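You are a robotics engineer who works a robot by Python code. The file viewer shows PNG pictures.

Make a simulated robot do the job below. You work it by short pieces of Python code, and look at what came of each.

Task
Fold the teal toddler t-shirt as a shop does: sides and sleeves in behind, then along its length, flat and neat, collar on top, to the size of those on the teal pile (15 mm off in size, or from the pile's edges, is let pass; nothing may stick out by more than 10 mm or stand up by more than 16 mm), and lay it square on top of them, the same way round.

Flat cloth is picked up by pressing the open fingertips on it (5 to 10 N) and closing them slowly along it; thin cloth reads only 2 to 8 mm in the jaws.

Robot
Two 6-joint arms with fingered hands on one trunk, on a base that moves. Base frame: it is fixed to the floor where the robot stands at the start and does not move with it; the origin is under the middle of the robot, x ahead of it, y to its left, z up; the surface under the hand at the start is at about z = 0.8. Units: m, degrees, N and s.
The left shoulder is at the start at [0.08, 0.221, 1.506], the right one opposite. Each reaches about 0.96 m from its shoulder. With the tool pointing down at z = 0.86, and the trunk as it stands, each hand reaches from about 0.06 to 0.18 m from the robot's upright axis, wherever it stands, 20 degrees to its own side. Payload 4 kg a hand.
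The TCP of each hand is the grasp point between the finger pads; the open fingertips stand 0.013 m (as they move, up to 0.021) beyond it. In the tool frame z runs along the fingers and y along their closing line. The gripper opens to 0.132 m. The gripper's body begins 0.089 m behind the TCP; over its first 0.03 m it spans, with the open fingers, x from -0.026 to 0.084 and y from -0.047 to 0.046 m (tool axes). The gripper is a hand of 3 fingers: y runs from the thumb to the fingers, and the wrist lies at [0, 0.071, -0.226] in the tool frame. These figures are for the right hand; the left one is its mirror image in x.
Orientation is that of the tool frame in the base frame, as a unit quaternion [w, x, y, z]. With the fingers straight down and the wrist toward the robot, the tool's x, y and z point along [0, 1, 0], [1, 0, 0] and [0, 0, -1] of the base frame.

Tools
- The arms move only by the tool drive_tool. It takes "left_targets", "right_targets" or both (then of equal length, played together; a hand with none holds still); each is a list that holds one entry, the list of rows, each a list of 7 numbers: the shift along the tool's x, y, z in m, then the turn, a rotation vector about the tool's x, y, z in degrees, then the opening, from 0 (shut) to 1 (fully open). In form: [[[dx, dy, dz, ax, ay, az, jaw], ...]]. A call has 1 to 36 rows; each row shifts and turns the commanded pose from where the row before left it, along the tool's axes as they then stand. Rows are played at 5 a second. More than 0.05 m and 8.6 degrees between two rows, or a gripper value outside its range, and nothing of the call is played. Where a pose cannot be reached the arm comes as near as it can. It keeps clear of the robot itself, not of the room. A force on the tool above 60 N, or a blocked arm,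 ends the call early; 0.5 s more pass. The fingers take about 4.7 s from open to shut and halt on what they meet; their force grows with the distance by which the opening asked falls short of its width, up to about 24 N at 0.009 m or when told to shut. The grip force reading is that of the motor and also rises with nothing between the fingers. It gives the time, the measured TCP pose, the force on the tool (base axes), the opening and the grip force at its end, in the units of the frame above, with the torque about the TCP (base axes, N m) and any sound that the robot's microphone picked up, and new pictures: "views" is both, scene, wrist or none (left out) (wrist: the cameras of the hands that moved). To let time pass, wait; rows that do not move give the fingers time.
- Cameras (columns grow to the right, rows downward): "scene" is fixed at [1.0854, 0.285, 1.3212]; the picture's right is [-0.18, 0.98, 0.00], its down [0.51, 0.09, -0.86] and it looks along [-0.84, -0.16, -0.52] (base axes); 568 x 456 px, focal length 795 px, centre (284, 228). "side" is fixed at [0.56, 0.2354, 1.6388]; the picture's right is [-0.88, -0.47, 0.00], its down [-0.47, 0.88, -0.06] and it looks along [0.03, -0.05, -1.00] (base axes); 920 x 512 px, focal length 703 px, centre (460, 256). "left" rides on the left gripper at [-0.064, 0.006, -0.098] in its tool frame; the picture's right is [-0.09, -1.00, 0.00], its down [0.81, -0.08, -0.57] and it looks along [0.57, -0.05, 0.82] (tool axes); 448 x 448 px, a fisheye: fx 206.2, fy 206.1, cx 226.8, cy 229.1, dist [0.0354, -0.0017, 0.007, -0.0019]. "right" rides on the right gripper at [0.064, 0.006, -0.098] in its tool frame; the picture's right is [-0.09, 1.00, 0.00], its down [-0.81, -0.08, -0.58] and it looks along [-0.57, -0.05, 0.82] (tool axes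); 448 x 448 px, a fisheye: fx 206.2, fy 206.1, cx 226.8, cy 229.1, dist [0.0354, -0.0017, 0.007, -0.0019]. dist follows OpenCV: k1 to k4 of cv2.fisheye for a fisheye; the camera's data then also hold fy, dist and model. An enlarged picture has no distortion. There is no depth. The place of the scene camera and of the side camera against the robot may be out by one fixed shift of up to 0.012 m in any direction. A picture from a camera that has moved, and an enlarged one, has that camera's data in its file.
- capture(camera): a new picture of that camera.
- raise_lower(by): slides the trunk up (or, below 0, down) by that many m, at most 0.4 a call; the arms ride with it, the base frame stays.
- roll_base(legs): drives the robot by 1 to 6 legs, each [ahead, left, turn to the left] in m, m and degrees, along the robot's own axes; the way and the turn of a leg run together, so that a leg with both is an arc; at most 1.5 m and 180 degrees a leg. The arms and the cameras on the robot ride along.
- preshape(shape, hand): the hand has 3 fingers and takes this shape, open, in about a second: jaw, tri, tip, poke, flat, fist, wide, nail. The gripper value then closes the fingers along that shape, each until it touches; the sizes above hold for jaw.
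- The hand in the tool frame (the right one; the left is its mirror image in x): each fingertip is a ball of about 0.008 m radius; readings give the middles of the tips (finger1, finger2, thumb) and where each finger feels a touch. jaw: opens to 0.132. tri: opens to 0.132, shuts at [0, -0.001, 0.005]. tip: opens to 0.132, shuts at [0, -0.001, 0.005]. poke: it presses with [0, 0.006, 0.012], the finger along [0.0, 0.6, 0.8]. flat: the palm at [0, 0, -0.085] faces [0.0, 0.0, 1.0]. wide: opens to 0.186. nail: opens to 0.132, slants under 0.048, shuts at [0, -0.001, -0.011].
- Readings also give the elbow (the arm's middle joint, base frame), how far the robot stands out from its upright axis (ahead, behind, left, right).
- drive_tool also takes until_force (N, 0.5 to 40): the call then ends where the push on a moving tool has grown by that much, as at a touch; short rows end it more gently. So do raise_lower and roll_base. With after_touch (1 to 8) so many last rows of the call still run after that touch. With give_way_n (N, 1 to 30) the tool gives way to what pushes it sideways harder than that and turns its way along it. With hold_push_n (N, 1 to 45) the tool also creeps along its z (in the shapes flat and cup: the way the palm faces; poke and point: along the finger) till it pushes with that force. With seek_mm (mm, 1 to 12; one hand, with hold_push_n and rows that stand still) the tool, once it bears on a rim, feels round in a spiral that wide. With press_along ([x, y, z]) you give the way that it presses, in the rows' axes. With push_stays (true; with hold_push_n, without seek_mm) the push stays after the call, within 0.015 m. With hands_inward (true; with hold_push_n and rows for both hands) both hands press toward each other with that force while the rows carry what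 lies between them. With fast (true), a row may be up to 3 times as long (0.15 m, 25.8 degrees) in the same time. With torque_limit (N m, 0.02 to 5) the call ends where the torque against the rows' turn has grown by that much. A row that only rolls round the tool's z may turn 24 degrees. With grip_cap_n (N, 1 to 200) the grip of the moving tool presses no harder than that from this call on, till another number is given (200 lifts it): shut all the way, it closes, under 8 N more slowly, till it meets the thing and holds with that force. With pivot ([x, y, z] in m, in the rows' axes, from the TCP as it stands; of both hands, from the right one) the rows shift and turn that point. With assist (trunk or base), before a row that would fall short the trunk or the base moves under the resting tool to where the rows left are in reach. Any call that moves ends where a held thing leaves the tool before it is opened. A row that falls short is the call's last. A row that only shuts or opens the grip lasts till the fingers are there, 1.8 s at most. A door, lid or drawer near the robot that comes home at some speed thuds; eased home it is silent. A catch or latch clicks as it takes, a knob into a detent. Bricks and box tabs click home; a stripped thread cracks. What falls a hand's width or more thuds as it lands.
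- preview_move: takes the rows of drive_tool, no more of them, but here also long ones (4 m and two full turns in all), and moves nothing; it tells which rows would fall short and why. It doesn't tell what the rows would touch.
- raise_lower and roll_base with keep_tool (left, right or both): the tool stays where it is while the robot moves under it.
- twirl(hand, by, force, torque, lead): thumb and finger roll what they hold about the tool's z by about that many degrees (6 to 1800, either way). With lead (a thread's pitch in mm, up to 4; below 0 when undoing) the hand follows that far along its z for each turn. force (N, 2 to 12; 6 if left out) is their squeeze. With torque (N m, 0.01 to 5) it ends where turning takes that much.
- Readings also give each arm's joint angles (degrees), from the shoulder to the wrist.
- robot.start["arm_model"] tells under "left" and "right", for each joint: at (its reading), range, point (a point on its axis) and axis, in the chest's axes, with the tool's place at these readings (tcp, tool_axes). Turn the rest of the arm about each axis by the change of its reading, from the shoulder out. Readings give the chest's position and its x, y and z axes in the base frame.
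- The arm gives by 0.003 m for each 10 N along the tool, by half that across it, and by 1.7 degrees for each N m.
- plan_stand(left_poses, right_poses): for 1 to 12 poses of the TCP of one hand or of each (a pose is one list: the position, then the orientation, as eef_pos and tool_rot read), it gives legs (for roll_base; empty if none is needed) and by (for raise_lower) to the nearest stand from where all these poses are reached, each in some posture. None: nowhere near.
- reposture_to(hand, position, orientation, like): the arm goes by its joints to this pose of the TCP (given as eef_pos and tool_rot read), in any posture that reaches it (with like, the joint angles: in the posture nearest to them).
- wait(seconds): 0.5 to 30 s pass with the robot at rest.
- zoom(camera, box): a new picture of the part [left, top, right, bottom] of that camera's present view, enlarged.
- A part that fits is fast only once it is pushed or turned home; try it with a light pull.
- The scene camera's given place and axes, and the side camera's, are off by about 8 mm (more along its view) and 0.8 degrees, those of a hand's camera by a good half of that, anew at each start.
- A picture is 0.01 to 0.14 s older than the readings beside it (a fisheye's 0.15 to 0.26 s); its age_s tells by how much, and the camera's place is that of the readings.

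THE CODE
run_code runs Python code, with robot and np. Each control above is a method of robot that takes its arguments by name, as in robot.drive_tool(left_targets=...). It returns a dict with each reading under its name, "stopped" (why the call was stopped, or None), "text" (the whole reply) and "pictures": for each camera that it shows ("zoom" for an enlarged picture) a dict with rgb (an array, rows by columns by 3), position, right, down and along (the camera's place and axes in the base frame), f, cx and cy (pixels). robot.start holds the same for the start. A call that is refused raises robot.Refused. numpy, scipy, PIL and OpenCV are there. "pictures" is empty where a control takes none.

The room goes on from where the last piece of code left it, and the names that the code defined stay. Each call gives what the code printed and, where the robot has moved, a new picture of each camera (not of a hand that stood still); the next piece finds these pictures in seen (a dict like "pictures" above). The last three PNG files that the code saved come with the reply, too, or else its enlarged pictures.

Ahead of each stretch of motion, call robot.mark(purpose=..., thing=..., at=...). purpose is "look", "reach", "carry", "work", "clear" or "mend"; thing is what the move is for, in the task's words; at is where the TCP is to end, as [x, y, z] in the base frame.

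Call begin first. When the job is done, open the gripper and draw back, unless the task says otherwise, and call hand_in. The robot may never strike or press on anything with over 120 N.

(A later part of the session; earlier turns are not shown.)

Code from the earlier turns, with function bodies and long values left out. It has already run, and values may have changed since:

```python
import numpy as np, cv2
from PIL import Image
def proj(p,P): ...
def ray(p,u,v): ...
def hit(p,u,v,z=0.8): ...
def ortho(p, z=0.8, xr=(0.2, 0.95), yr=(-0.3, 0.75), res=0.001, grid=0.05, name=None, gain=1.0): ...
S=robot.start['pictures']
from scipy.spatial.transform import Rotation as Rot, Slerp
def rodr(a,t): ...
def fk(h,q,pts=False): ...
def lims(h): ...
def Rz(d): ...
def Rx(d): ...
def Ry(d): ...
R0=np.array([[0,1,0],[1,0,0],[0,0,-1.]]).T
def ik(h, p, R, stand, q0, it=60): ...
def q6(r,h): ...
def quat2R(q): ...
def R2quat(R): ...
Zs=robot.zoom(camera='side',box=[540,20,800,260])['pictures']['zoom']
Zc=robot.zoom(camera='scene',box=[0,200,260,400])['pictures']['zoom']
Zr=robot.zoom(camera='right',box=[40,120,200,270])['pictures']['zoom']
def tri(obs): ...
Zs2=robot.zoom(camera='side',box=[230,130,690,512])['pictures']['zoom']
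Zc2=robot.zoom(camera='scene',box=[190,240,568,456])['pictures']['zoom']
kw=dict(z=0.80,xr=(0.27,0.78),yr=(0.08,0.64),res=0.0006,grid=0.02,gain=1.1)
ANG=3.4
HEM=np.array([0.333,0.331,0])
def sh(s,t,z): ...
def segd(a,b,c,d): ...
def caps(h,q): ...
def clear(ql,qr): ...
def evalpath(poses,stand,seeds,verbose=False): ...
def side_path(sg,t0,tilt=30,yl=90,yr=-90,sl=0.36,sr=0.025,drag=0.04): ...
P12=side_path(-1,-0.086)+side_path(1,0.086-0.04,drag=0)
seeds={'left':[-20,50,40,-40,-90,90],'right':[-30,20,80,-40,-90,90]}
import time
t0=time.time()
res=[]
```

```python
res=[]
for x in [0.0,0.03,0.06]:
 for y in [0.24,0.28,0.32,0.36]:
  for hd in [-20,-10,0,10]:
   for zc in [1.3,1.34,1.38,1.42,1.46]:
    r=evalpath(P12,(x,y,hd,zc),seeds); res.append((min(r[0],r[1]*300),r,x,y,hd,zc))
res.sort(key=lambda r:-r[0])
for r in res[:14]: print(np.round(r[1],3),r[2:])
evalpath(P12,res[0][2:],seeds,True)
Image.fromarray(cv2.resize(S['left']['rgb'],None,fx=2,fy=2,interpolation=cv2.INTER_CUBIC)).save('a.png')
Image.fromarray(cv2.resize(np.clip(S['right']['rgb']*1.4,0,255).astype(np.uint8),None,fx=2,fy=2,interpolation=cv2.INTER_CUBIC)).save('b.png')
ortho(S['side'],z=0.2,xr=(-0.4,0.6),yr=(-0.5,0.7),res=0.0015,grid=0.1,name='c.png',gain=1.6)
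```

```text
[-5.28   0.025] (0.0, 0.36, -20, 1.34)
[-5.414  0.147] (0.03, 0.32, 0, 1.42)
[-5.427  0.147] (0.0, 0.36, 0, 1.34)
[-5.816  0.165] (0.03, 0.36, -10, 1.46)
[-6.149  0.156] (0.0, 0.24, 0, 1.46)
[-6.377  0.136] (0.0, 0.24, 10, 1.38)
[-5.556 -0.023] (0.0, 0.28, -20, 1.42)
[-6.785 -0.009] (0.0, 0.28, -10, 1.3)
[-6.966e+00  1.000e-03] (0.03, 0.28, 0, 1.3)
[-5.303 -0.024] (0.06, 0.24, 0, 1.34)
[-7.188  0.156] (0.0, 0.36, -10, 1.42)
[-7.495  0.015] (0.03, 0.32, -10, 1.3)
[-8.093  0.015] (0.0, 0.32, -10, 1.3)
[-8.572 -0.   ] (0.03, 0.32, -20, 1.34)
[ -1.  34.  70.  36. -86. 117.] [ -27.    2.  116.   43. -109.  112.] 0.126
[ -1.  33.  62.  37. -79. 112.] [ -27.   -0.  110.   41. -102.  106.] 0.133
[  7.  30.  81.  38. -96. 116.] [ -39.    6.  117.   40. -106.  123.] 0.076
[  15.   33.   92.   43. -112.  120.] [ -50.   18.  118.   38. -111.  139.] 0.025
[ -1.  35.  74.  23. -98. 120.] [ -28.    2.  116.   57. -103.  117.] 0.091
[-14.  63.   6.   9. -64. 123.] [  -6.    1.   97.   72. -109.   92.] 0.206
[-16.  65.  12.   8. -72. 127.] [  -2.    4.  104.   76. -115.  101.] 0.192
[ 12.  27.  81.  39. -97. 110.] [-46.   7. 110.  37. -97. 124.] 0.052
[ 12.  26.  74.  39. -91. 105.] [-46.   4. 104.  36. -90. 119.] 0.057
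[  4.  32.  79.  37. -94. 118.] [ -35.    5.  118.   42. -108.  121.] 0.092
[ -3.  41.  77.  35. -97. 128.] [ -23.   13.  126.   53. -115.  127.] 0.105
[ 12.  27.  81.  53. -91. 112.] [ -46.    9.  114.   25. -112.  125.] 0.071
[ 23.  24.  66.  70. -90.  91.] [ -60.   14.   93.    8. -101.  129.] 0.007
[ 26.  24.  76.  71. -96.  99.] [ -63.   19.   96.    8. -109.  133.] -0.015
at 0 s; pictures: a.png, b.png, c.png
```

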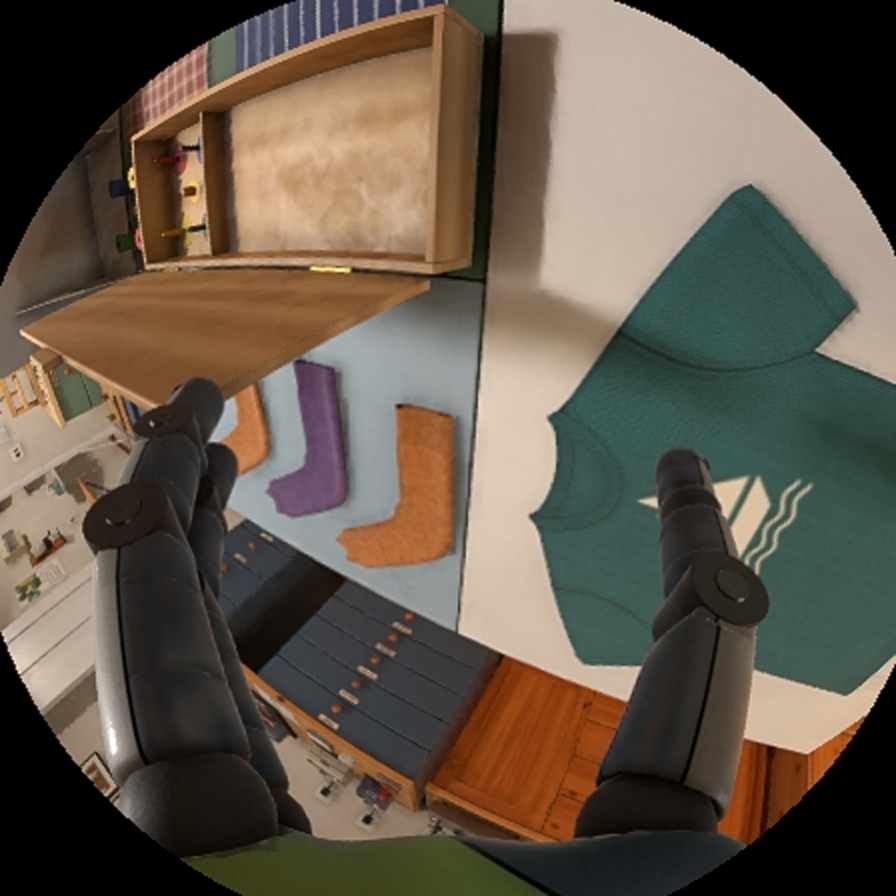

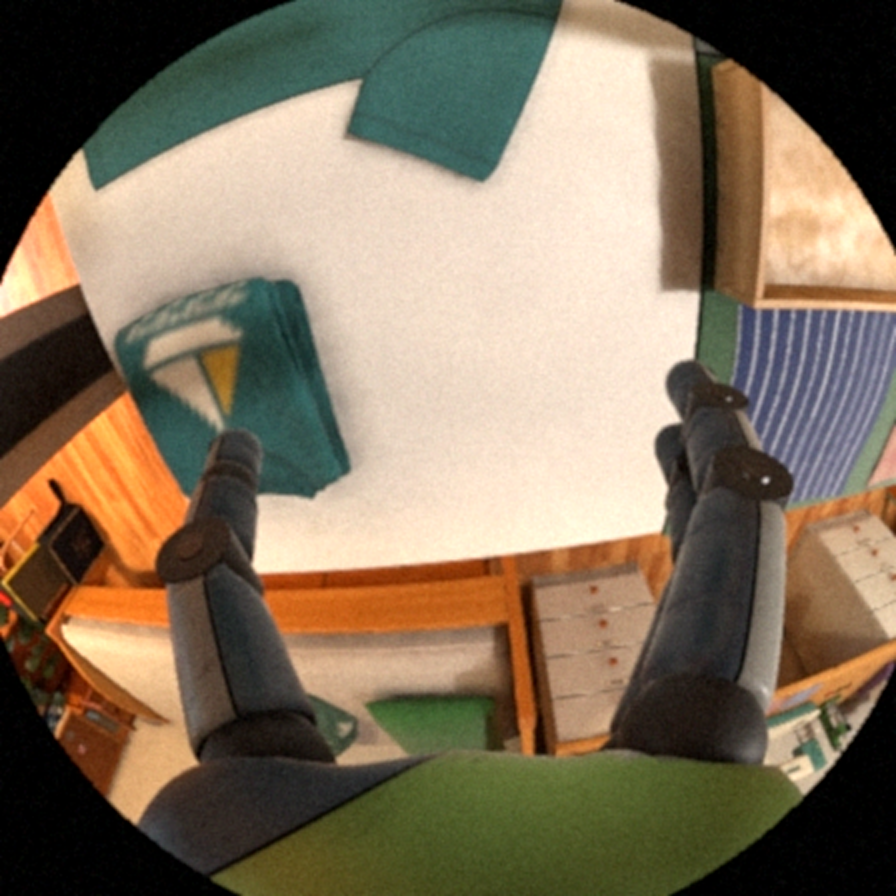

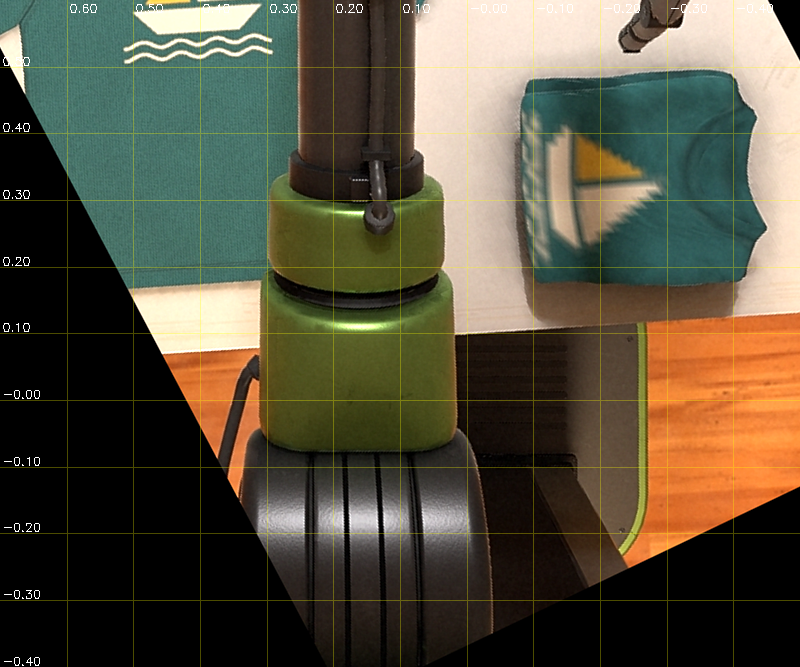

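```python
def side_path(sg,t0,tilt=25,yl=90,yr=-90,sl=0.36,sr=0.025,drag=0.04,ll=10,lr=10):
    out=[]
    for (dt,z,tl,f) in [(0,0.87,0,0.3),(0,0.818,0,0),(-sg*0.08,0.9,0,0.6),(-sg*0.16,0.985,0,1),(-sg*0.06,0.9,tilt/2,1),(sg*drag,0.82,tilt,0.7),(sg*(drag+0.015),0.87,tilt,1)]:
        T=Rz(ANG)@Rx(-sg*tl)
        out.append({'left':(sh(sl,t0+dt,z),Ry(-ll*f)@T@Rz(yl)@R0),'right':(sh(sr,t0+dt,z),Ry(-lr*f)@T@Rz(yr)@R0)})
    return out
PA=side_path(-1,-0.086);PB=side_path(1,0.086-0.04,drag=0)
allr={}
for nm,PP in (('A',PA),('B',PB)):
  res=[]
  for x in [0.0,0.03,0.06]:
   for y in [0.2,0.24,0.28,0.32,0.36]:
    for hd in [-20,-10,0,10]:
     for zc in [1.3,1.34,1.38,1.42]:
      r=evalpath(PP,(x,y,hd,zc),seeds); res.append((min(r[0],r[1]*300),r,x,y,hd,zc)); allr.setdefault((x,y,hd,zc),[]).append(res[-1][0])
  res.sort(key=lambda r:-r[0])
  print(nm)
  for r in res[:8]: print(np.round(r[1],3),r[2:])
  evalpath(PP,res[0][2:],seeds,True)
for k in sorted(allr,key=lambda k:-min(allr[k]))[:8]: print(k,np.round(allr[k],1))
```

```text
A
[8.235 0.028] (0.03, 0.36, -20, 1.42)
[6.878 0.03 ] (0.06, 0.36, -20, 1.42)
[6.846 0.027] (0.0, 0.36, -20, 1.38)
[5.593 0.026] (0.06, 0.32, 0, 1.38)
[5.573 0.028] (0.03, 0.36, -20, 1.38)
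[5.604 0.017] (0.0, 0.32, -10, 1.3)
[7.603 0.017] (0.03, 0.32, -10, 1.34)
[5.972 0.016] (0.06, 0.32, -10, 1.34)
[ -2.  26.  69.  36. -76. 112.] [-28.  -7. 112.  40. -96. 101.] 0.139
[ -2.  29.  55.  38. -70. 107.] [-28.  -6. 102.  40. -92.  98.] 0.153
[  5.  19.  84.  36. -85. 109.] [-42.  -6. 115.  35. -90. 113.] 0.093
[ 14.  18. 101.  39. -99. 109.] [-56.   2. 122.  28. -93. 128.] 0.028
[ -3.  21.  83.  21. -83. 115.] [-31. -11. 116.  50. -88. 100.] 0.106
[-15.  42.  34.   9. -62. 124.] [  -6.   -7.   95.   64. -102.   74.] 0.184
[-17.  39.  49.   6. -70. 128.] [  -3.   -8.  104.   66. -107.   78.] 0.159
B
[6.467 0.024] (0.03, 0.36, -10, 1.42)
[6.409 0.021] (0.06, 0.36, -10, 1.42)
[5.957 0.029] (0.0, 0.36, -10, 1.42)
[5.096 0.04 ] (0.03, 0.36, 0, 1.42)
[5.719 0.016] (0.03, 0.32, 0, 1.42)
[3.917 0.011] (0.0, 0.32, 0, 1.38)
[6.146 0.009] (0.0, 0.36, -20, 1.42)
[2.085 0.01 ] (0.06, 0.32, 0, 1.42)
[ -0.  25.  71.  38. -84. 103.] [-42.  -7. 112.  33. -82. 120.] 0.077
[ -0.  28.  57.  40. -78.  98.] [-41.  -7. 103.  36. -78. 116.] 0.102
[ -9.  27.  72.  36. -79. 109.] [-30. -13. 122.  36. -91. 111.] 0.118
[-17.  33.  76.  30. -80. 119.] [ -14.  -12.  137.   42. -109.  106.] 0.13
[ -2.  21.  77.  50. -77.  99.] [-44. -11. 122.  18. -89. 121.] 0.09
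[  9.  23.  56.  67. -79.  76.] [-57.  -1.  98.   6. -82. 133.] 0.049
[ 11.  20.  70.  66. -83.  82.] [-60.   0. 105.   3. -88. 136.] 0.024
(0.03, 0.36, -20, 1.42) [8.2 1.4]
(0.06, 0.36, -10, 1.38) [1.5 1.1]
(0.0, 0.36, -20, 1.38) [6.8 0.4]
(0.06, 0.36, -20, 1.42) [6.9 0.3]
(0.03, 0.36, -20, 1.38) [5.6 0.1]
(0.06, 0.36, -20, 1.38) [ 4.2 -0.1]
(0.06, 0.32, -10, 1.42) [ 4.8 -2.1]
(0.03, 0.32, -10, 1.38) [ 4.9 -3. ]
at 0 s; pictures: none, as the robot has not moved
```

```python
def last_path(yl=180,yr=0,tc=-0.04,hs=0.062,tilt=35,lean=35,back=0.16):
    out=[]
    c0=sh(0.204,tc,0)
    for (c,rot,tl) in [(c0+[0,0,0.87],0,0),(c0+[0,0,0.82],0,0),(c0+[back/2,0,0.92],0,lean/2),(c0+[back,0,1.03],0,lean),((0.6,0.15,1.08),-45,lean/2),((0.45,-0.05,1.08),-90,0),((0.435,-0.15,1.07),-90,0),((0.435,-0.05,0.96),-90,tilt/2),((0.435,0.06,0.865),-90,tilt),((0.435,0.09,0.91),-90,tilt)]:
        F=Rz(ANG+rot); T=F@Ry(-tl); c=np.array(c,float)
        out.append({'left':(c+F@[0,hs,0],T@Rz(yl)@R0),'right':(c+F@[0,-hs,0],T@Rz(yr)@R0)})
    return out
PC=last_path()
seeds3={'left':[10,10,90,10,-60,160],'right':[-30,40,40,-10,-100,30]}
res=[]
for x in [0.0,0.04,0.08]:
   for y in [-0.06,0,0.06,0.12]:
    for hd in [0,12,24,36]:
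     for zc in [1.38,1.44,1.5,1.56]:
      r=evalpath(PC,(x,y,hd,zc),seeds3); res.append((r[0],r,x,y,hd,zc))
res.sort(key=lambda r:-r[0])
for r in res[:8]: print(np.round(r[1],3),r[2:])
evalpath(PC,res[0][2:],seeds3,True)
evalpath(PC,(0.04,0.03,20,1.48),seeds3,True)
```

```text
[-5.13e+00  4.00e-03] (0.0, 0.06, 36, 1.5)
[-5.691  0.009] (0.08, -0.06, 24, 1.5)
[-5.88   0.008] (0.04, 0.06, 0, 1.44)
[-6.581e+00  6.000e-03] (0.04, 0.06, 24, 1.5)
[-6.604e+00  5.000e-03] (0.08, 0.06, 24, 1.56)
[-8.025  0.011] (0.0, 0.06, 0, 1.38)
[-8.516  0.01 ] (0.08, 0, 12, 1.5)
[-8.635e+00  3.000e-03] (0.04, -0.06, 24, 1.38)
[-28.  27.  55.   5. -42. 172.] [  -1.   25.   58.   23. -115.   38.] 0.004
[-28.  31.  38.   6. -30. 171.] [  -1.   29.   43.   22. -105.   33.] 0.005
[-28.  29.  54.   8. -26. 171.] [  -0.   24.   69.   13. -112.   36.] 0.005
[-29.  33.  58.  12. -16. 168.] [   1.   26.   83.    3. -113.   33.] 0.005
[-36.  39.  65.  40. -61. 132.] [  11.   12.  117.   29. -115.   87.] -0.009
[-60.  44.  60.  35. -84. 121.] [  52.  -20.  147.   51. -115.  104.] -0.019
[-69.  52.  43.  33. -72. 122.] [  83.  -11.  143.   60. -115.   89.] -0.0
[-56.  36.  50.  57. -68.  99.] [  30.  -31.  134.   23. -100.   97.] 0.005
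[-40.  35.  27.  79. -76.  65.] [-13. -18. 107.   4. -86. 135.] -0.011
[-37.  35.  33.  78. -81.  70.] [-17. -14. 112.   3. -94. 140.] 0.005
[ -7.   8.  84.   7. -54. 168.] [ -23.   36.   42.   26. -110.   42.] 0.005
[ -7.  10.  75.   8. -45. 167.] [-23.  45.  16.  24. -94.  34.] 0.007
[ -8.  11.  85.  11. -39. 167.] [ -22.   34.   57.   15. -108.   41.] 0.005
[ -9.  15.  88.  14. -30. 166.] [ -21.   35.   71.    3. -110.   39.] 0.005
[-18.  23.  94.  38. -73. 140.] [ -14.   19.  110.   29. -115.   95.] -0.017
[-47.  28.  91.  34. -95. 131.] [  13.  -18.  147.   46. -115.  121.] -0.003
[-57.  34.  80.  30. -86. 136.] [  44.  -18.  147.   55. -115.  102.] -0.016
[-41.  16.  84.  52. -75. 113.] [ -8. -26. 134.  21. -98. 119.] 0.005
[-22.  13.  63.  77. -82.  78.] [-37.  -8. 102.   3. -90. 144.] 0.005
[-18.  11.  74.  75. -87.  86.] [-40.  -4. 105.   3. -97. 147.] 0.005
at 0 s; pictures: none, as the robot has not moved
```

```python
PC=last_path(back=0.16,lean=45)
seeds4={'left':[-40,30,70,35,-90,130],'right':[0,0,110,40,-100,100]}
for nm,PP,sd in (('grasp',PC[:4],seeds3),('lay',PC[6:],seeds4)):
  res=[]
  for x in [-0.15,-0.1,-0.05,0.0,0.05]:
   for y in [-0.2,-0.12,-0.06,0,0.06,0.12]:
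    for hd in [-12,0,12,24]:
     for zc in [1.42,1.5,1.58]:
      r=evalpath(PP,(x,y,hd,zc),sd); res.append((r[0],r,x,y,hd,zc))
  res.sort(key=lambda r:-r[0])
  print(nm)
  for r in res[:10]: print(np.round(r[1],3),r[2:])
  evalpath(PP,res[0][2:],sd,True)
```

```text
grasp
[-2.15   0.005] (0.0, 0, 24, 1.42)
[-5.38e+00  5.00e-03] (0.05, -0.06, 24, 1.42)
[-5.458  0.006] (0.05, 0.06, 24, 1.5)
[-7.457  0.009] (-0.05, 0, 24, 1.42)
[-9.051e+00  5.000e-03] (0.05, 0, 12, 1.42)
[-1.0326e+01  6.0000e-03] (0.0, 0.06, 24, 1.5)
[-1.1314e+01  6.0000e-03] (0.0, 0.06, 12, 1.42)
[-1.5029e+01  5.0000e-03] (0.05, 0.06, 0, 1.42)
[-1.5679e+01  1.2000e-02] (0.0, -0.06, 24, 1.42)
[-16.103   0.017] (-0.05, 0.06, 24, 1.5)
[ -9.  18.  81.   8. -60. 167.] [ -19.   41.   44.   27. -115.   44.] 0.005
[ -9.  19.  72.   9. -52. 166.] [ -19.   48.   21.   25. -102.   37.] 0.005
[-10.  18.  82.  15. -39. 163.] [ -19.   37.   61.   12. -111.   43.] 0.005
[-11.  22.  83.  27. -22. 154.] [ -19.   38.   74.   -3. -108.   39.] 0.005
lay
[15.025 -0.02 ] (0.05, -0.06, 0, 1.58)
[ 1.323e+01 -1.100e-02] (0.05, -0.06, 12, 1.58)
[12.847 -0.014] (0.0, -0.06, 0, 1.58)
[11.635 -0.034] (0.05, -0.06, -12, 1.58)
[11.332 -0.029] (0.05, -0.12, 12, 1.58)
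[ 7.814 -0.038] (0.0, -0.12, 0, 1.5)
[ 7.49  -0.028] (0.0, -0.12, 12, 1.5)
[ 7.174 -0.011] (0.05, 0, -12, 1.58)
[ 7.104 -0.031] (-0.05, -0.12, 0, 1.5)
[ 6.914e+00 -6.000e-03] (0.0, 0, -12, 1.58)
[-33.  10. 100.  31. -84. 131.] [ -12.  -18.  128.   40. -100.  110.] 0.005
[-12.  -2.  89.  57. -76.  96.] [-43.  -8. 103.  18. -81. 129.] 0.005
[ 14.   8.  51.  72. -91.  58.] [-60.  20.  51.   3. -66. 145.] -0.006
[ 18.   5.  64.  71. -98.  66.] [-61.  21.  56.   3. -73. 147.] -0.02
at 0 s; pictures: none, as the robot has not moved
```

```python
last=robot.start
HS=('left','right')
def cur(h): return np.array(last[h+'_eef_pos'],float),quat2R(last[h+'_tool_rot'])
JAW={'left':1.0,'right':1.0}
def torows(h,poses,start=None):
    p,R=start if start is not None else cur(h); rows=[]
    for (p2,R2,j) in poses:
        rows.append([float(v) for v in np.r_[R.T@(np.array(p2)-p),Rot.from_matrix(R.T@R2).as_rotvec(degrees=True),min(1,max(0,j))]]); p,R=np.array(p2),R2
    return rows
def interp(h,keys,n,ease=True):
    # keys: list of (p,R,jaw); smooth curve from the present pose through them
    from scipy.interpolate import PchipInterpolator
    p,R=cur(h); ks=[(p,R,JAW[h])]+list(keys); t=np.linspace(0,1,len(ks))
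    u=np.linspace(0,1,n+1)[1:]
    if ease: u=0.5*u+0.5*(3*u**2-2*u**3)
    u=np.clip(u,0,1)
    P=PchipInterpolator(t,np.array([k[0] for k in ks]))(u); Rs=Slerp(t,Rot.from_matrix([k[1] for k in ks]))(u).as_matrix(); J=np.interp(u,t,[k[2] for k in ks])
    return list(zip(P,Rs,J))
def plan(keys,n,ease=True):
    out={}
    for h in keys:
        rows=torows(h,interp(h,keys[h],n,ease)); a=np.array(rows)
        print(h,'max step %.3f m %.1f deg'%(np.linalg.norm(a[:,:3],axis=1).max(),np.linalg.norm(a[:,3:6],axis=1).max()))
        out[h+'_targets']=[rows]
    return out
def show(r,full=False):
    if full: print(r['text']); return
    print('t',r['clock'],'stopped',r['stopped'])
    for h in HS:
        print(h,r[h+'_eef_pos'],'F',r[h+'_contact_force'],'w',r[h+'_gripper_width'],'g',r[h+'_grasp_force'],'q',r[h+'_joint angles'],'tips',r[h+'_fingertips'])
    print('base',r['robot x, y, heading'],'chest',r['chest position'])
def run(pl,**kw):
    global last
    r=robot.drive_tool(**pl,**kw); last=r
    for h in HS:
        if h+'_targets' in pl: JAW[h]=pl[h+'_targets'][0][-1][6]
    return r
J0=0.055/0.132
HD=-6
pl=plan({'left':[(np.array([0.695,0.266,0.99]),Rz(ANG+90)@R0,J0)],'right':[(np.array([0.36,-0.04,0.995]),Ry(-10)@Rz(ANG-90-HD)@R0,J0)]},17)
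print(robot.preview_move(**pl)['text'])
for st in [(0,0.32,-6,1.38),(0.02,0.32,-6,1.38),(0.02,0.33,-10,1.38),(0.02,0.32,-6,1.40),(0.02,0.34,-10,1.40)]:
    print(st,np.round(evalpath(PA,st,seeds),3),np.round(evalpath(PB,st,seeds),3))
```

```text
left max step 0.004 m 7.1 deg
right max step 0.020 m 6.0 deg
right hand would fall short: row 1, 2, 3, 4, 5, 6, 7, 8, 9, 10, 11, 12, 13, 14, 15, 16, 17 (row 1: joint 5 at its end (1 is at the shoulder); short by 0.009 m and 2.0 degrees; another posture of the arm reaches the last pose; with assist the robot looks for a place from which the rows are in reach)
left fingertips at the last pose, as now bent (base frame): [[0.701, 0.34, 0.986], [0.677, 0.339, 0.986], [0.698, 0.19, 0.987]]
right fingertips at the last pose, as now bent (base frame): [[0.381, -0.113, 0.996], [0.358, -0.117, 0.991], [0.346, 0.032, 0.99]]
(0, 0.32, -6, 1.38) [-2.3162e+01  1.8000e-02] [4.053e+00 1.000e-03]
(0.02, 0.32, -6, 1.38) [-5.423  0.019] [ 4.509e+00 -2.000e-03]
(0.02, 0.33, -10, 1.38) [7.951 0.022] [ 3.442e+00 -3.000e-03]
(0.02, 0.32, -6, 1.4) [-16.156   0.019] [7.731e+00 2.000e-03]
(0.02, 0.34, -10, 1.4) [-9.98   0.027] [5.485 0.008]
at 0 s; pictures: scene, side
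```

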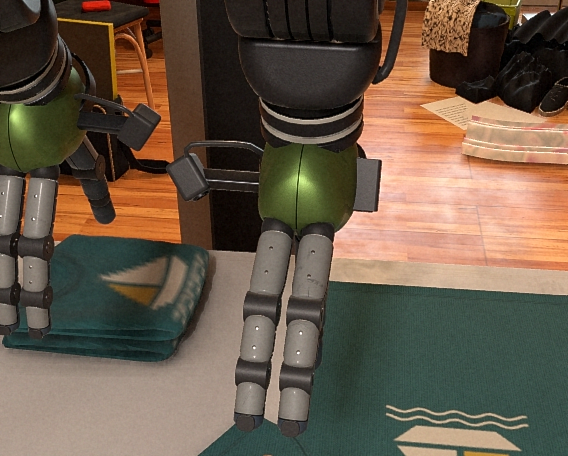

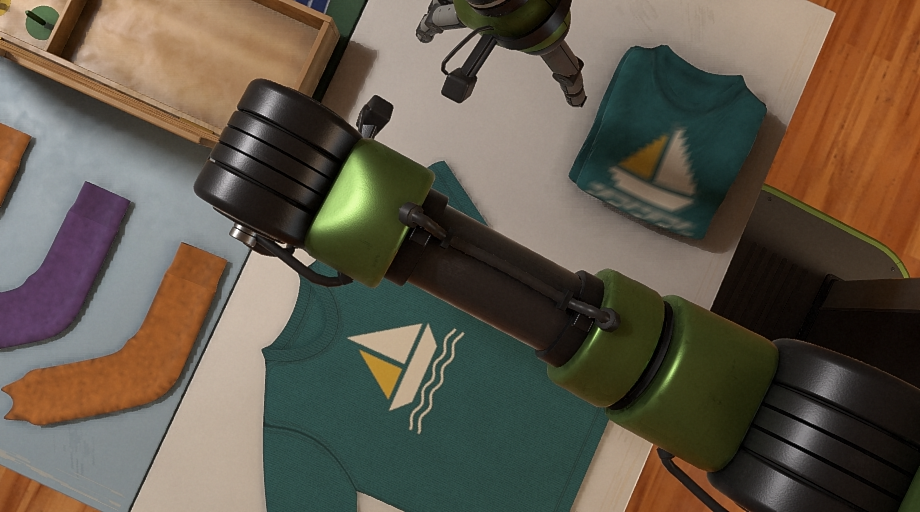

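```python
def stand_now():
    b=last['robot x, y, heading']; c=last['chest position']; ax=np.array(last['chest axes'])
    return (c[0]-0.0035,c[1]-0.0028,np.degrees(np.arctan2(ax[0][1],ax[0][0])),c[2])
def fkw(h,q,st):
    T,R=fk(h,q); Rc=Rz(st[2]); return Rc@T+np.array([st[0]+0.0035,st[1]+0.0028,st[3]]),Rc@R
def jpath(h,p2,R2,j2,n,seed=None):
    st=stand_now(); q0=q6(last,h); q1,e=ik(h,p2,R2,st,q0 if seed is None else seed,it=150); print(h,'goal q',q1.round(0),'err %.4f'%e)
    p,R=cur(h); pf,Rf=fkw(h,q0,st); pg,Rg=fkw(h,q1,st)
    dp0=p-pf; dr0=Rot.from_matrix(R@Rf.T).as_rotvec(); out=[]
    for u in np.linspace(0,1,n+1)[1:]:
        u=0.5*u+0.5*(3*u*u-2*u**3); a,B=fkw(h,q0+(q1-q0)*u,st)
        out.append((a+dp0*(1-u),Rot.from_rotvec(dr0*(1-u)).as_matrix()@B,JAW[h]+(j2-JAW[h])*u))
    return out
def mk(poses):
    out={}
    for h in poses:
        rows=torows(h,poses[h]); a=np.array(rows)
        print(h,'max step %.3f m %.1f deg'%(np.linalg.norm(a[:,:3],axis=1).max(),np.linalg.norm(a[:,3:6],axis=1).max()),'min z %.3f'%min(p[0][2] for p in poses[h]))
        out[h+'_targets']=[rows]
    return out
def chk(poses,st=None):
    st=st or stand_now(); n=len(list(poses.values())[0])
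    PP=[{h:(poses[h][i] if h in poses else cur(h)) for h in HS} for i in range(n)]
    return PP,st,{h:q6(last,h) for h in HS}
HD=-10
po={'left':interp('left',[(np.array([0.695,0.266,0.99]),Rz(ANG+90)@R0,J0)],17),
    'right':jpath('right',np.array([0.365,-0.025,0.985]),Ry(-14)@Rz(ANG-90-HD)@R0,J0,17)}
pl=mk(po); print(np.round([p[0] for p in po['right']],3)[::3])
print(robot.preview_move(**pl)['text'])
q,e=ik('left',[0.695,0.266,0.99],Rz(ANG+90)@R0,(0.02,0.33,-10,1.506),seeds['left']);print(q.round(),e)
```

```text
right goal q [-27. -15. 124.  33. -87. 104.] err 0.0001
left max step 0.004 m 7.1 deg min z 0.990
right max step 0.027 m 6.0 deg min z 0.916
[[ 0.625  0.031  0.988]
 [ 0.615  0.029  0.951]
 [ 0.58   0.021  0.922]
 [ 0.517  0.006  0.918]
 [ 0.442 -0.011  0.94 ]
 [ 0.379 -0.023  0.975]]
every row is in reach
left fingertips at the last pose, as now bent (base frame): [[0.701, 0.34, 0.986], [0.677, 0.339, 0.986], [0.698, 0.19, 0.987]]
right fingertips at the last pose, as now bent (base frame): [[0.391, -0.096, 0.988], [0.368, -0.102, 0.983], [0.346, 0.046, 0.978]]
[-10.  35.  60.  37. -80. 111.] 2.0384152137115158e-05
at 0 s; pictures: scene, side
```

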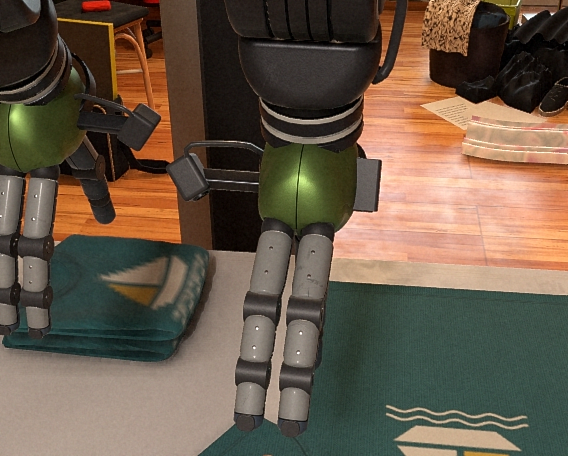

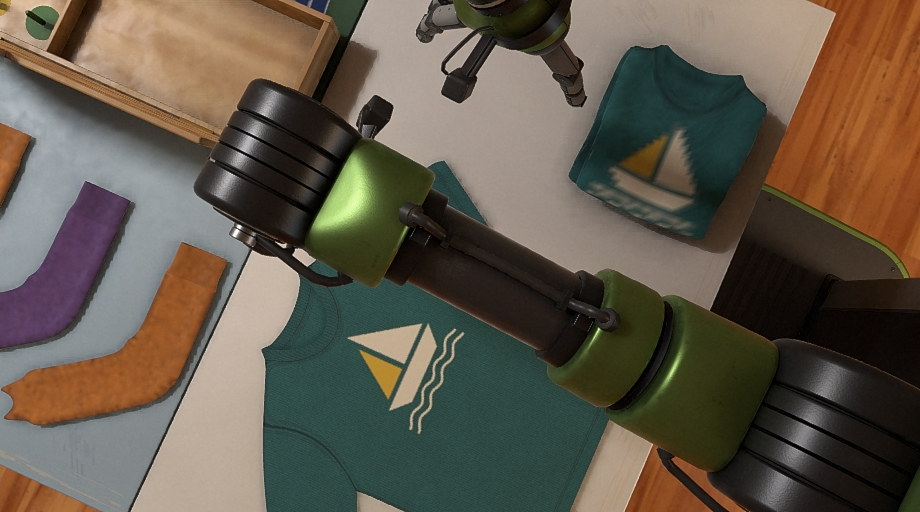

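```python
robot.mark(purpose='reach',thing='teal toddler t-shirt, right side fold line',at=[0.697,0.266,0.82])
r=run(pl,views='both'); show(r,True)
V1=dict(r['pictures']); V1r=r
```

```text
clock: 4.8
left_eef_pos: [0.6933, 0.2654, 0.991]
left_tool_rot: [-0.001, -0.028, 1.0, -0.002]
left_contact_force: [0.3, 0.9, 0.5]
left_torque: [-0.08, 0.03, 0.0]
left_gripper_width: 0.0543
left_grasp_force: 0.0
left_shape: jaw
left_fingertips: [[-0.0111, 0.0353, 0.0046], [0.0118, 0.0359, 0.0046], [0.0004, -0.036, 0.0035]]
left_joint angles: [10.8, 41.1, 0.0, 50.3, 40.0, -95.9, 85.1]
left_elbow: [0.35, 0.272, 1.248]
right_eef_pos: [0.3611, -0.0267, 0.9859]
right_tool_rot: [0.015, 0.986, 0.117, 0.122]
right_contact_force: [-0.1, -0.2, -0.3]
right_torque: [0.06, -0.01, 0.0]
right_gripper_width: 0.0552
right_grasp_force: 0.0
right_shape: jaw
right_fingertips: [[0.0121, 0.0358, 0.0054], [-0.012, 0.0358, 0.006], [-0.0001, -0.0367, 0.0037]]
right_joint angles: [-27.6, -15.8, 0.0, 124.7, 32.3, -86.7, 103.7]
right_elbow: [0.022, -0.251, 1.135]
left joints allow a turn about the tool's z of: [40.0, -80.0]
right joints allow a turn about the tool's z of: [50.0, -40.0]
trunk travel left (down, up): [-0.758, 0.082]
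robot x, y, heading: [0.0022, -0.0017, -0.1]
stands out: [0.78, 0.29, 0.4, 0.32]
chest position: [0.0035, 0.0007, 1.5058]
chest axes: [[1.0, 0.0, -0.0023], [0.0, 1.0, -0.0005], [0.0023, 0.0005, 1.0]]
at 5 s; pictures: scene, right, left, side
```

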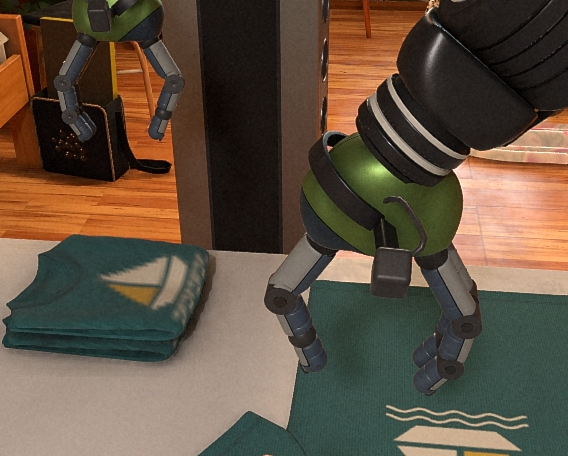

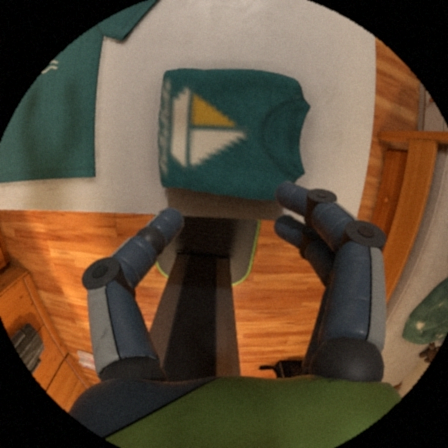

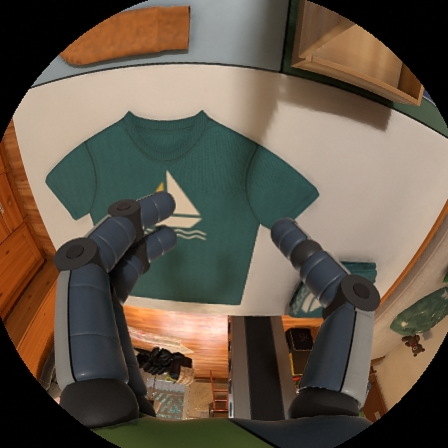

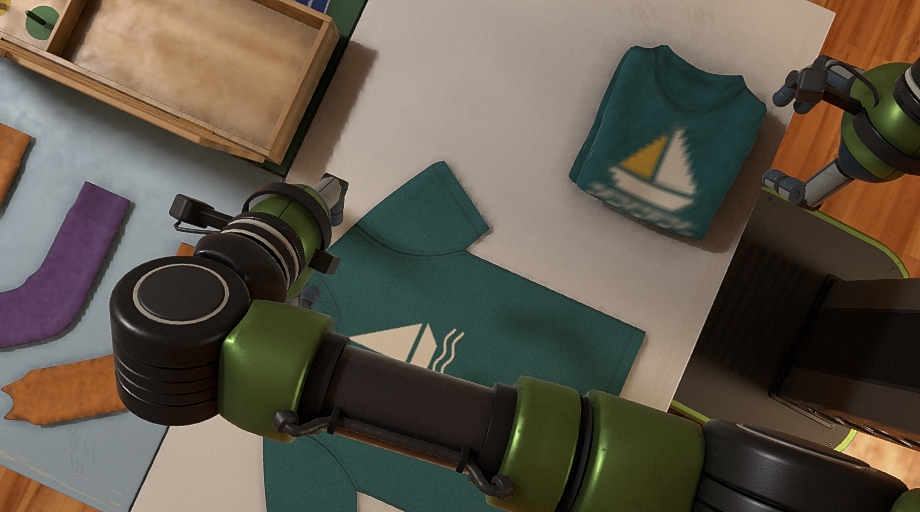

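```python
V1['sideZ']=robot.zoom(camera='side',box=[300,30,800,420])['pictures']['zoom']
V1['sceneZ']=robot.zoom(camera='scene',box=[0,60,500,456])['pictures']['zoom']
kw=dict(z=0.80,xr=(0.27,0.78),yr=(0.08,0.64),res=0.0006,grid=0,gain=1.3)
ortho(V1['sideZ'],name='a.png',**kw);ortho(V1['left'],name='b.png',**kw);ortho(V1['right'],name='c.png',**kw)
```

```text
at 5 s; pictures: a.png, b.png, c.png
```

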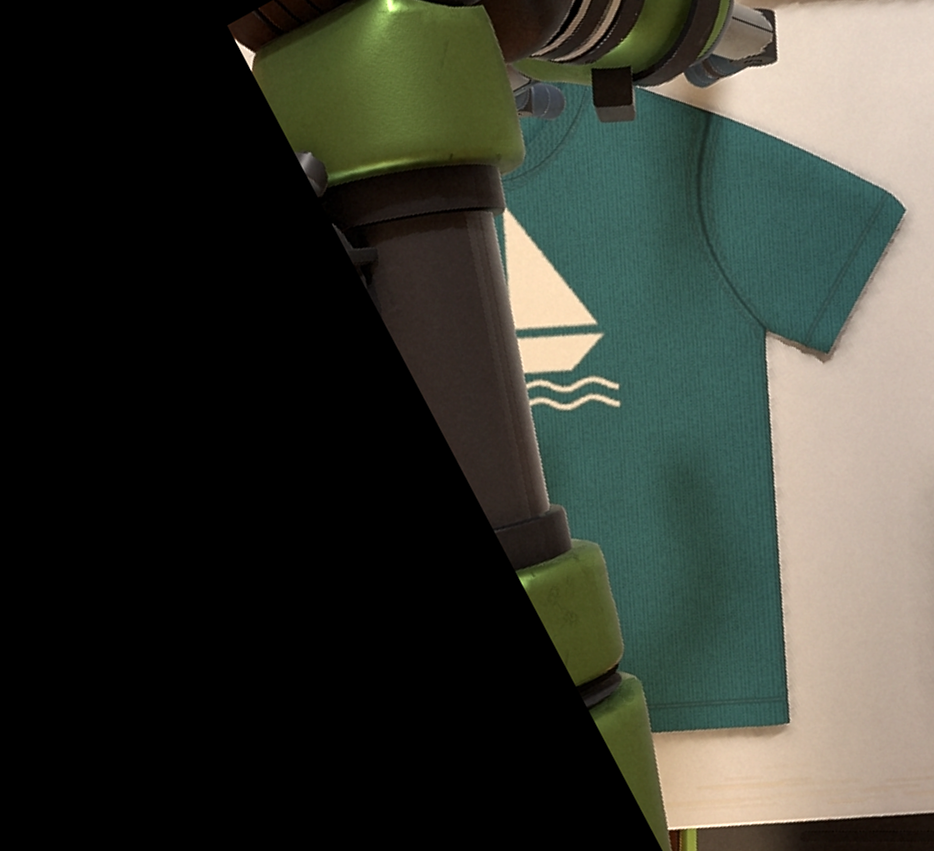

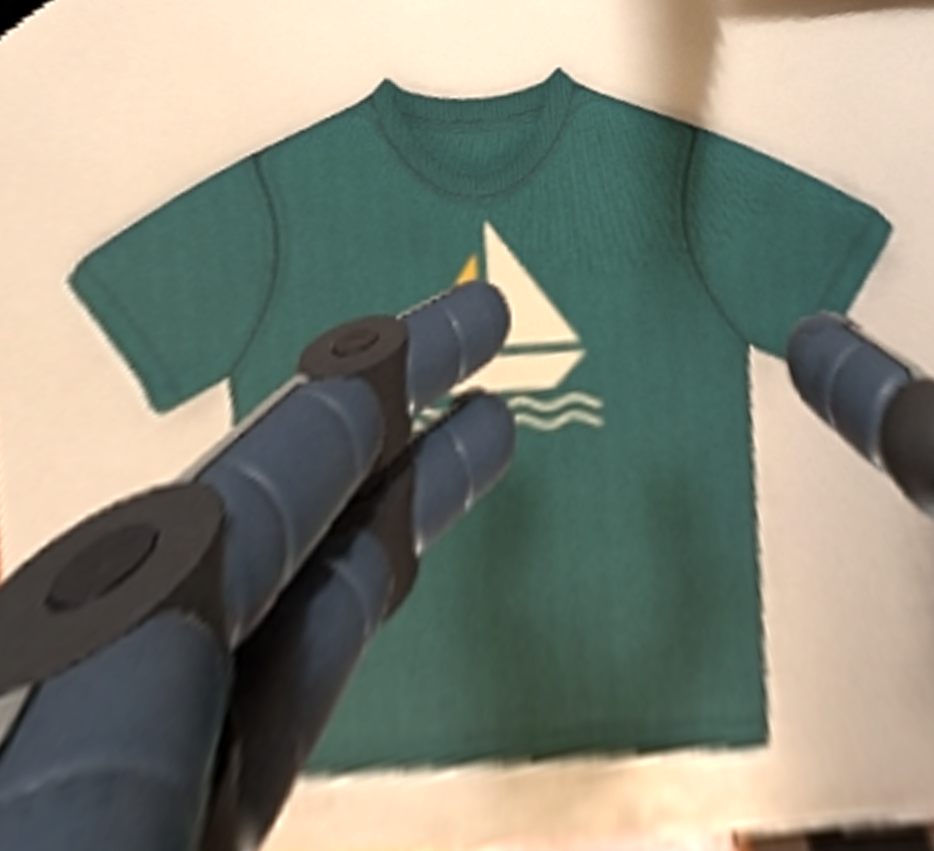

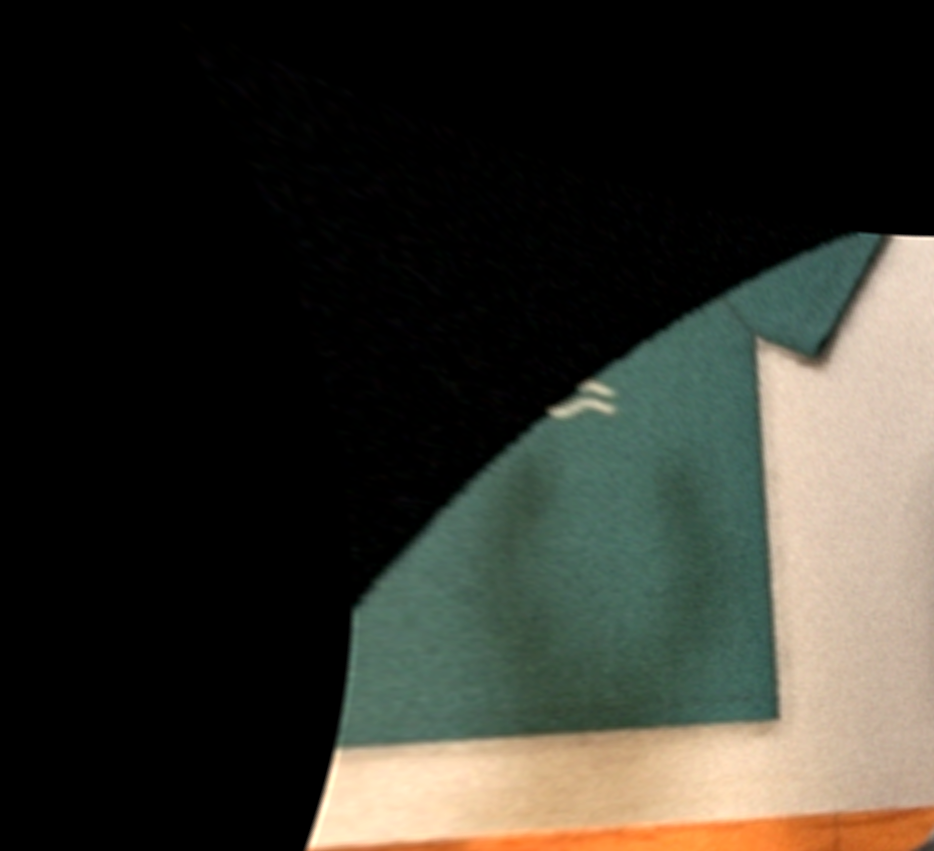

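```python
V1['pileS']=robot.zoom(camera='side',box=[540,20,800,260])['pictures']['zoom']
V1['pileC']=robot.zoom(camera='scene',box=[0,200,240,400])['pictures']['zoom']
kw=dict(z=0.84,xr=(0.3,0.56),yr=(-0.19,0.11),res=0.0004,grid=0,gain=1.6)
ortho(V1['pileC'],name='a.png',**kw);ortho(V1['right'],name='b.png',**kw)
Image.fromarray(np.clip(V1['pileC']['rgb']*1.5,0,255).astype(np.uint8)).resize((1136,912),Image.BICUBIC).save('c.png')
```

```text
at 5 s; pictures: a.png, b.png, c.png
```

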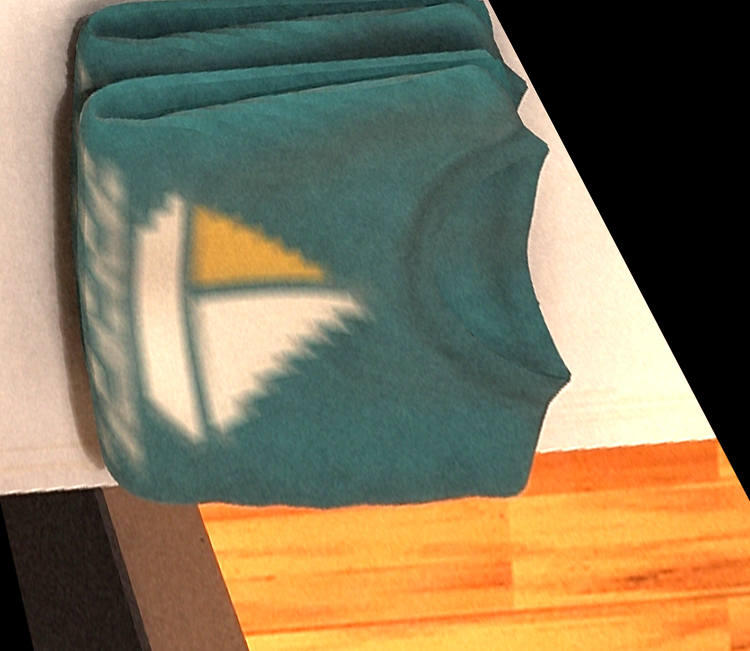

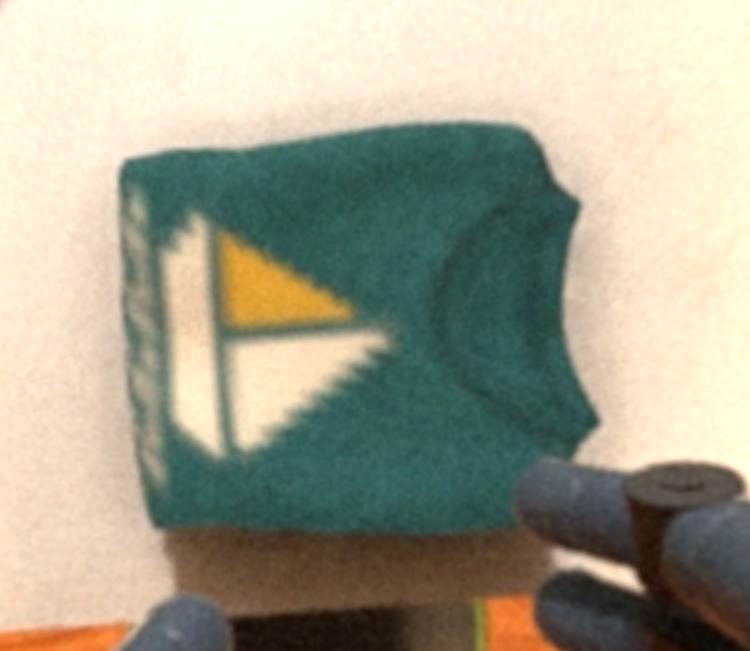

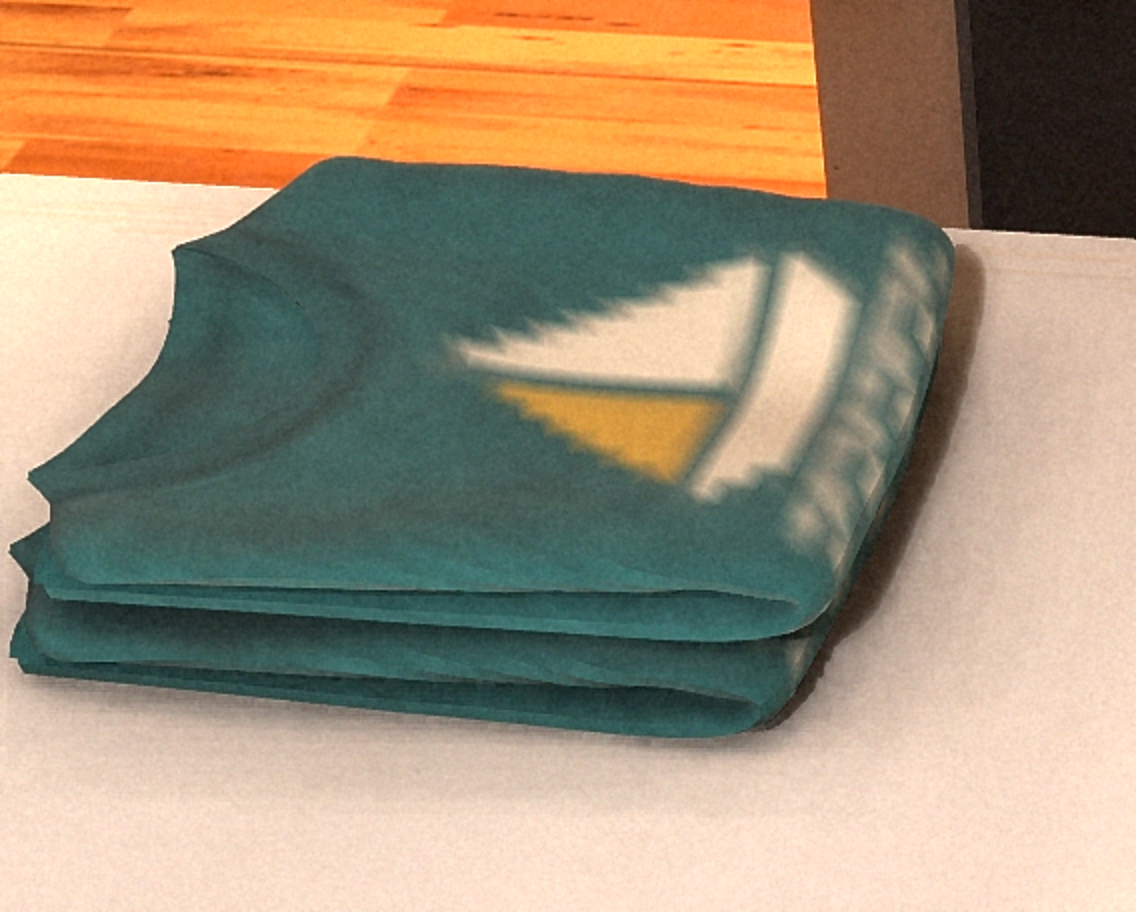

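```python
def tipsw(r,h):
    p=np.array(r[h+'_eef_pos']);R=quat2R(r[h+'_tool_rot']); return [p+R@np.array(t) for t in r[h+'_fingertips']]
def tipcrop(p,X,half,sc,gain=1.8):
    uv=proj(p,X); d=X-p['position']; d/=np.linalg.norm(d); a=np.cross(d,[0.3,0.5,0.8]);a/=np.linalg.norm(a);b=np.cross(d,a)
    ring=proj(p,np.array([X+0.008*(np.cos(t)*a+np.sin(t)*b) for t in np.linspace(0,6.283,24)]))
    M=np.array([[sc,0,sc*(half-uv[0]+0.5)-0.5],[0,sc,sc*(half-uv[1]+0.5)-0.5]])
    im=cv2.warpAffine(p['rgb'],M,(int(2*half*sc),)*2,flags=cv2.INTER_CUBIC); im=np.clip(im*gain,0,255).astype(np.uint8)
    for q in ring: cv2.circle(im,tuple(int(round(v)) for v in (q-uv+half)*sc),1,(255,0,0),-1)
    return im
rows=[]
for h in HS: rows.append(np.hstack([tipcrop(V1[h],X,25,6) for X in tipsw(V1r,h)]))
Image.fromarray(np.vstack(rows)).save('a.png')
rows=[]
for h in HS: rows.append(np.hstack([tipcrop(V1['sceneZ'],X,30,5) for X in tipsw(V1r,h)]))
Image.fromarray(np.vstack(rows)).save('b.png')
rows=[]
for h in HS: rows.append(np.hstack([tipcrop(V1['side'],X,30,5) for X in tipsw(V1r,h)]))
Image.fromarray(np.vstack(rows)).save('c.png')
```

```text
Traceback (most recent call last):
  File "code16", line 18, in <module>
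    for h in HS: rows.append(np.hstack([tipcrop(V1['side'],X,30,5) for X in tipsw(V1r,h)]))
                                                ~~^^^^^^^^
KeyError: 'side'
at 5 s; pictures: a.png, b.png
```

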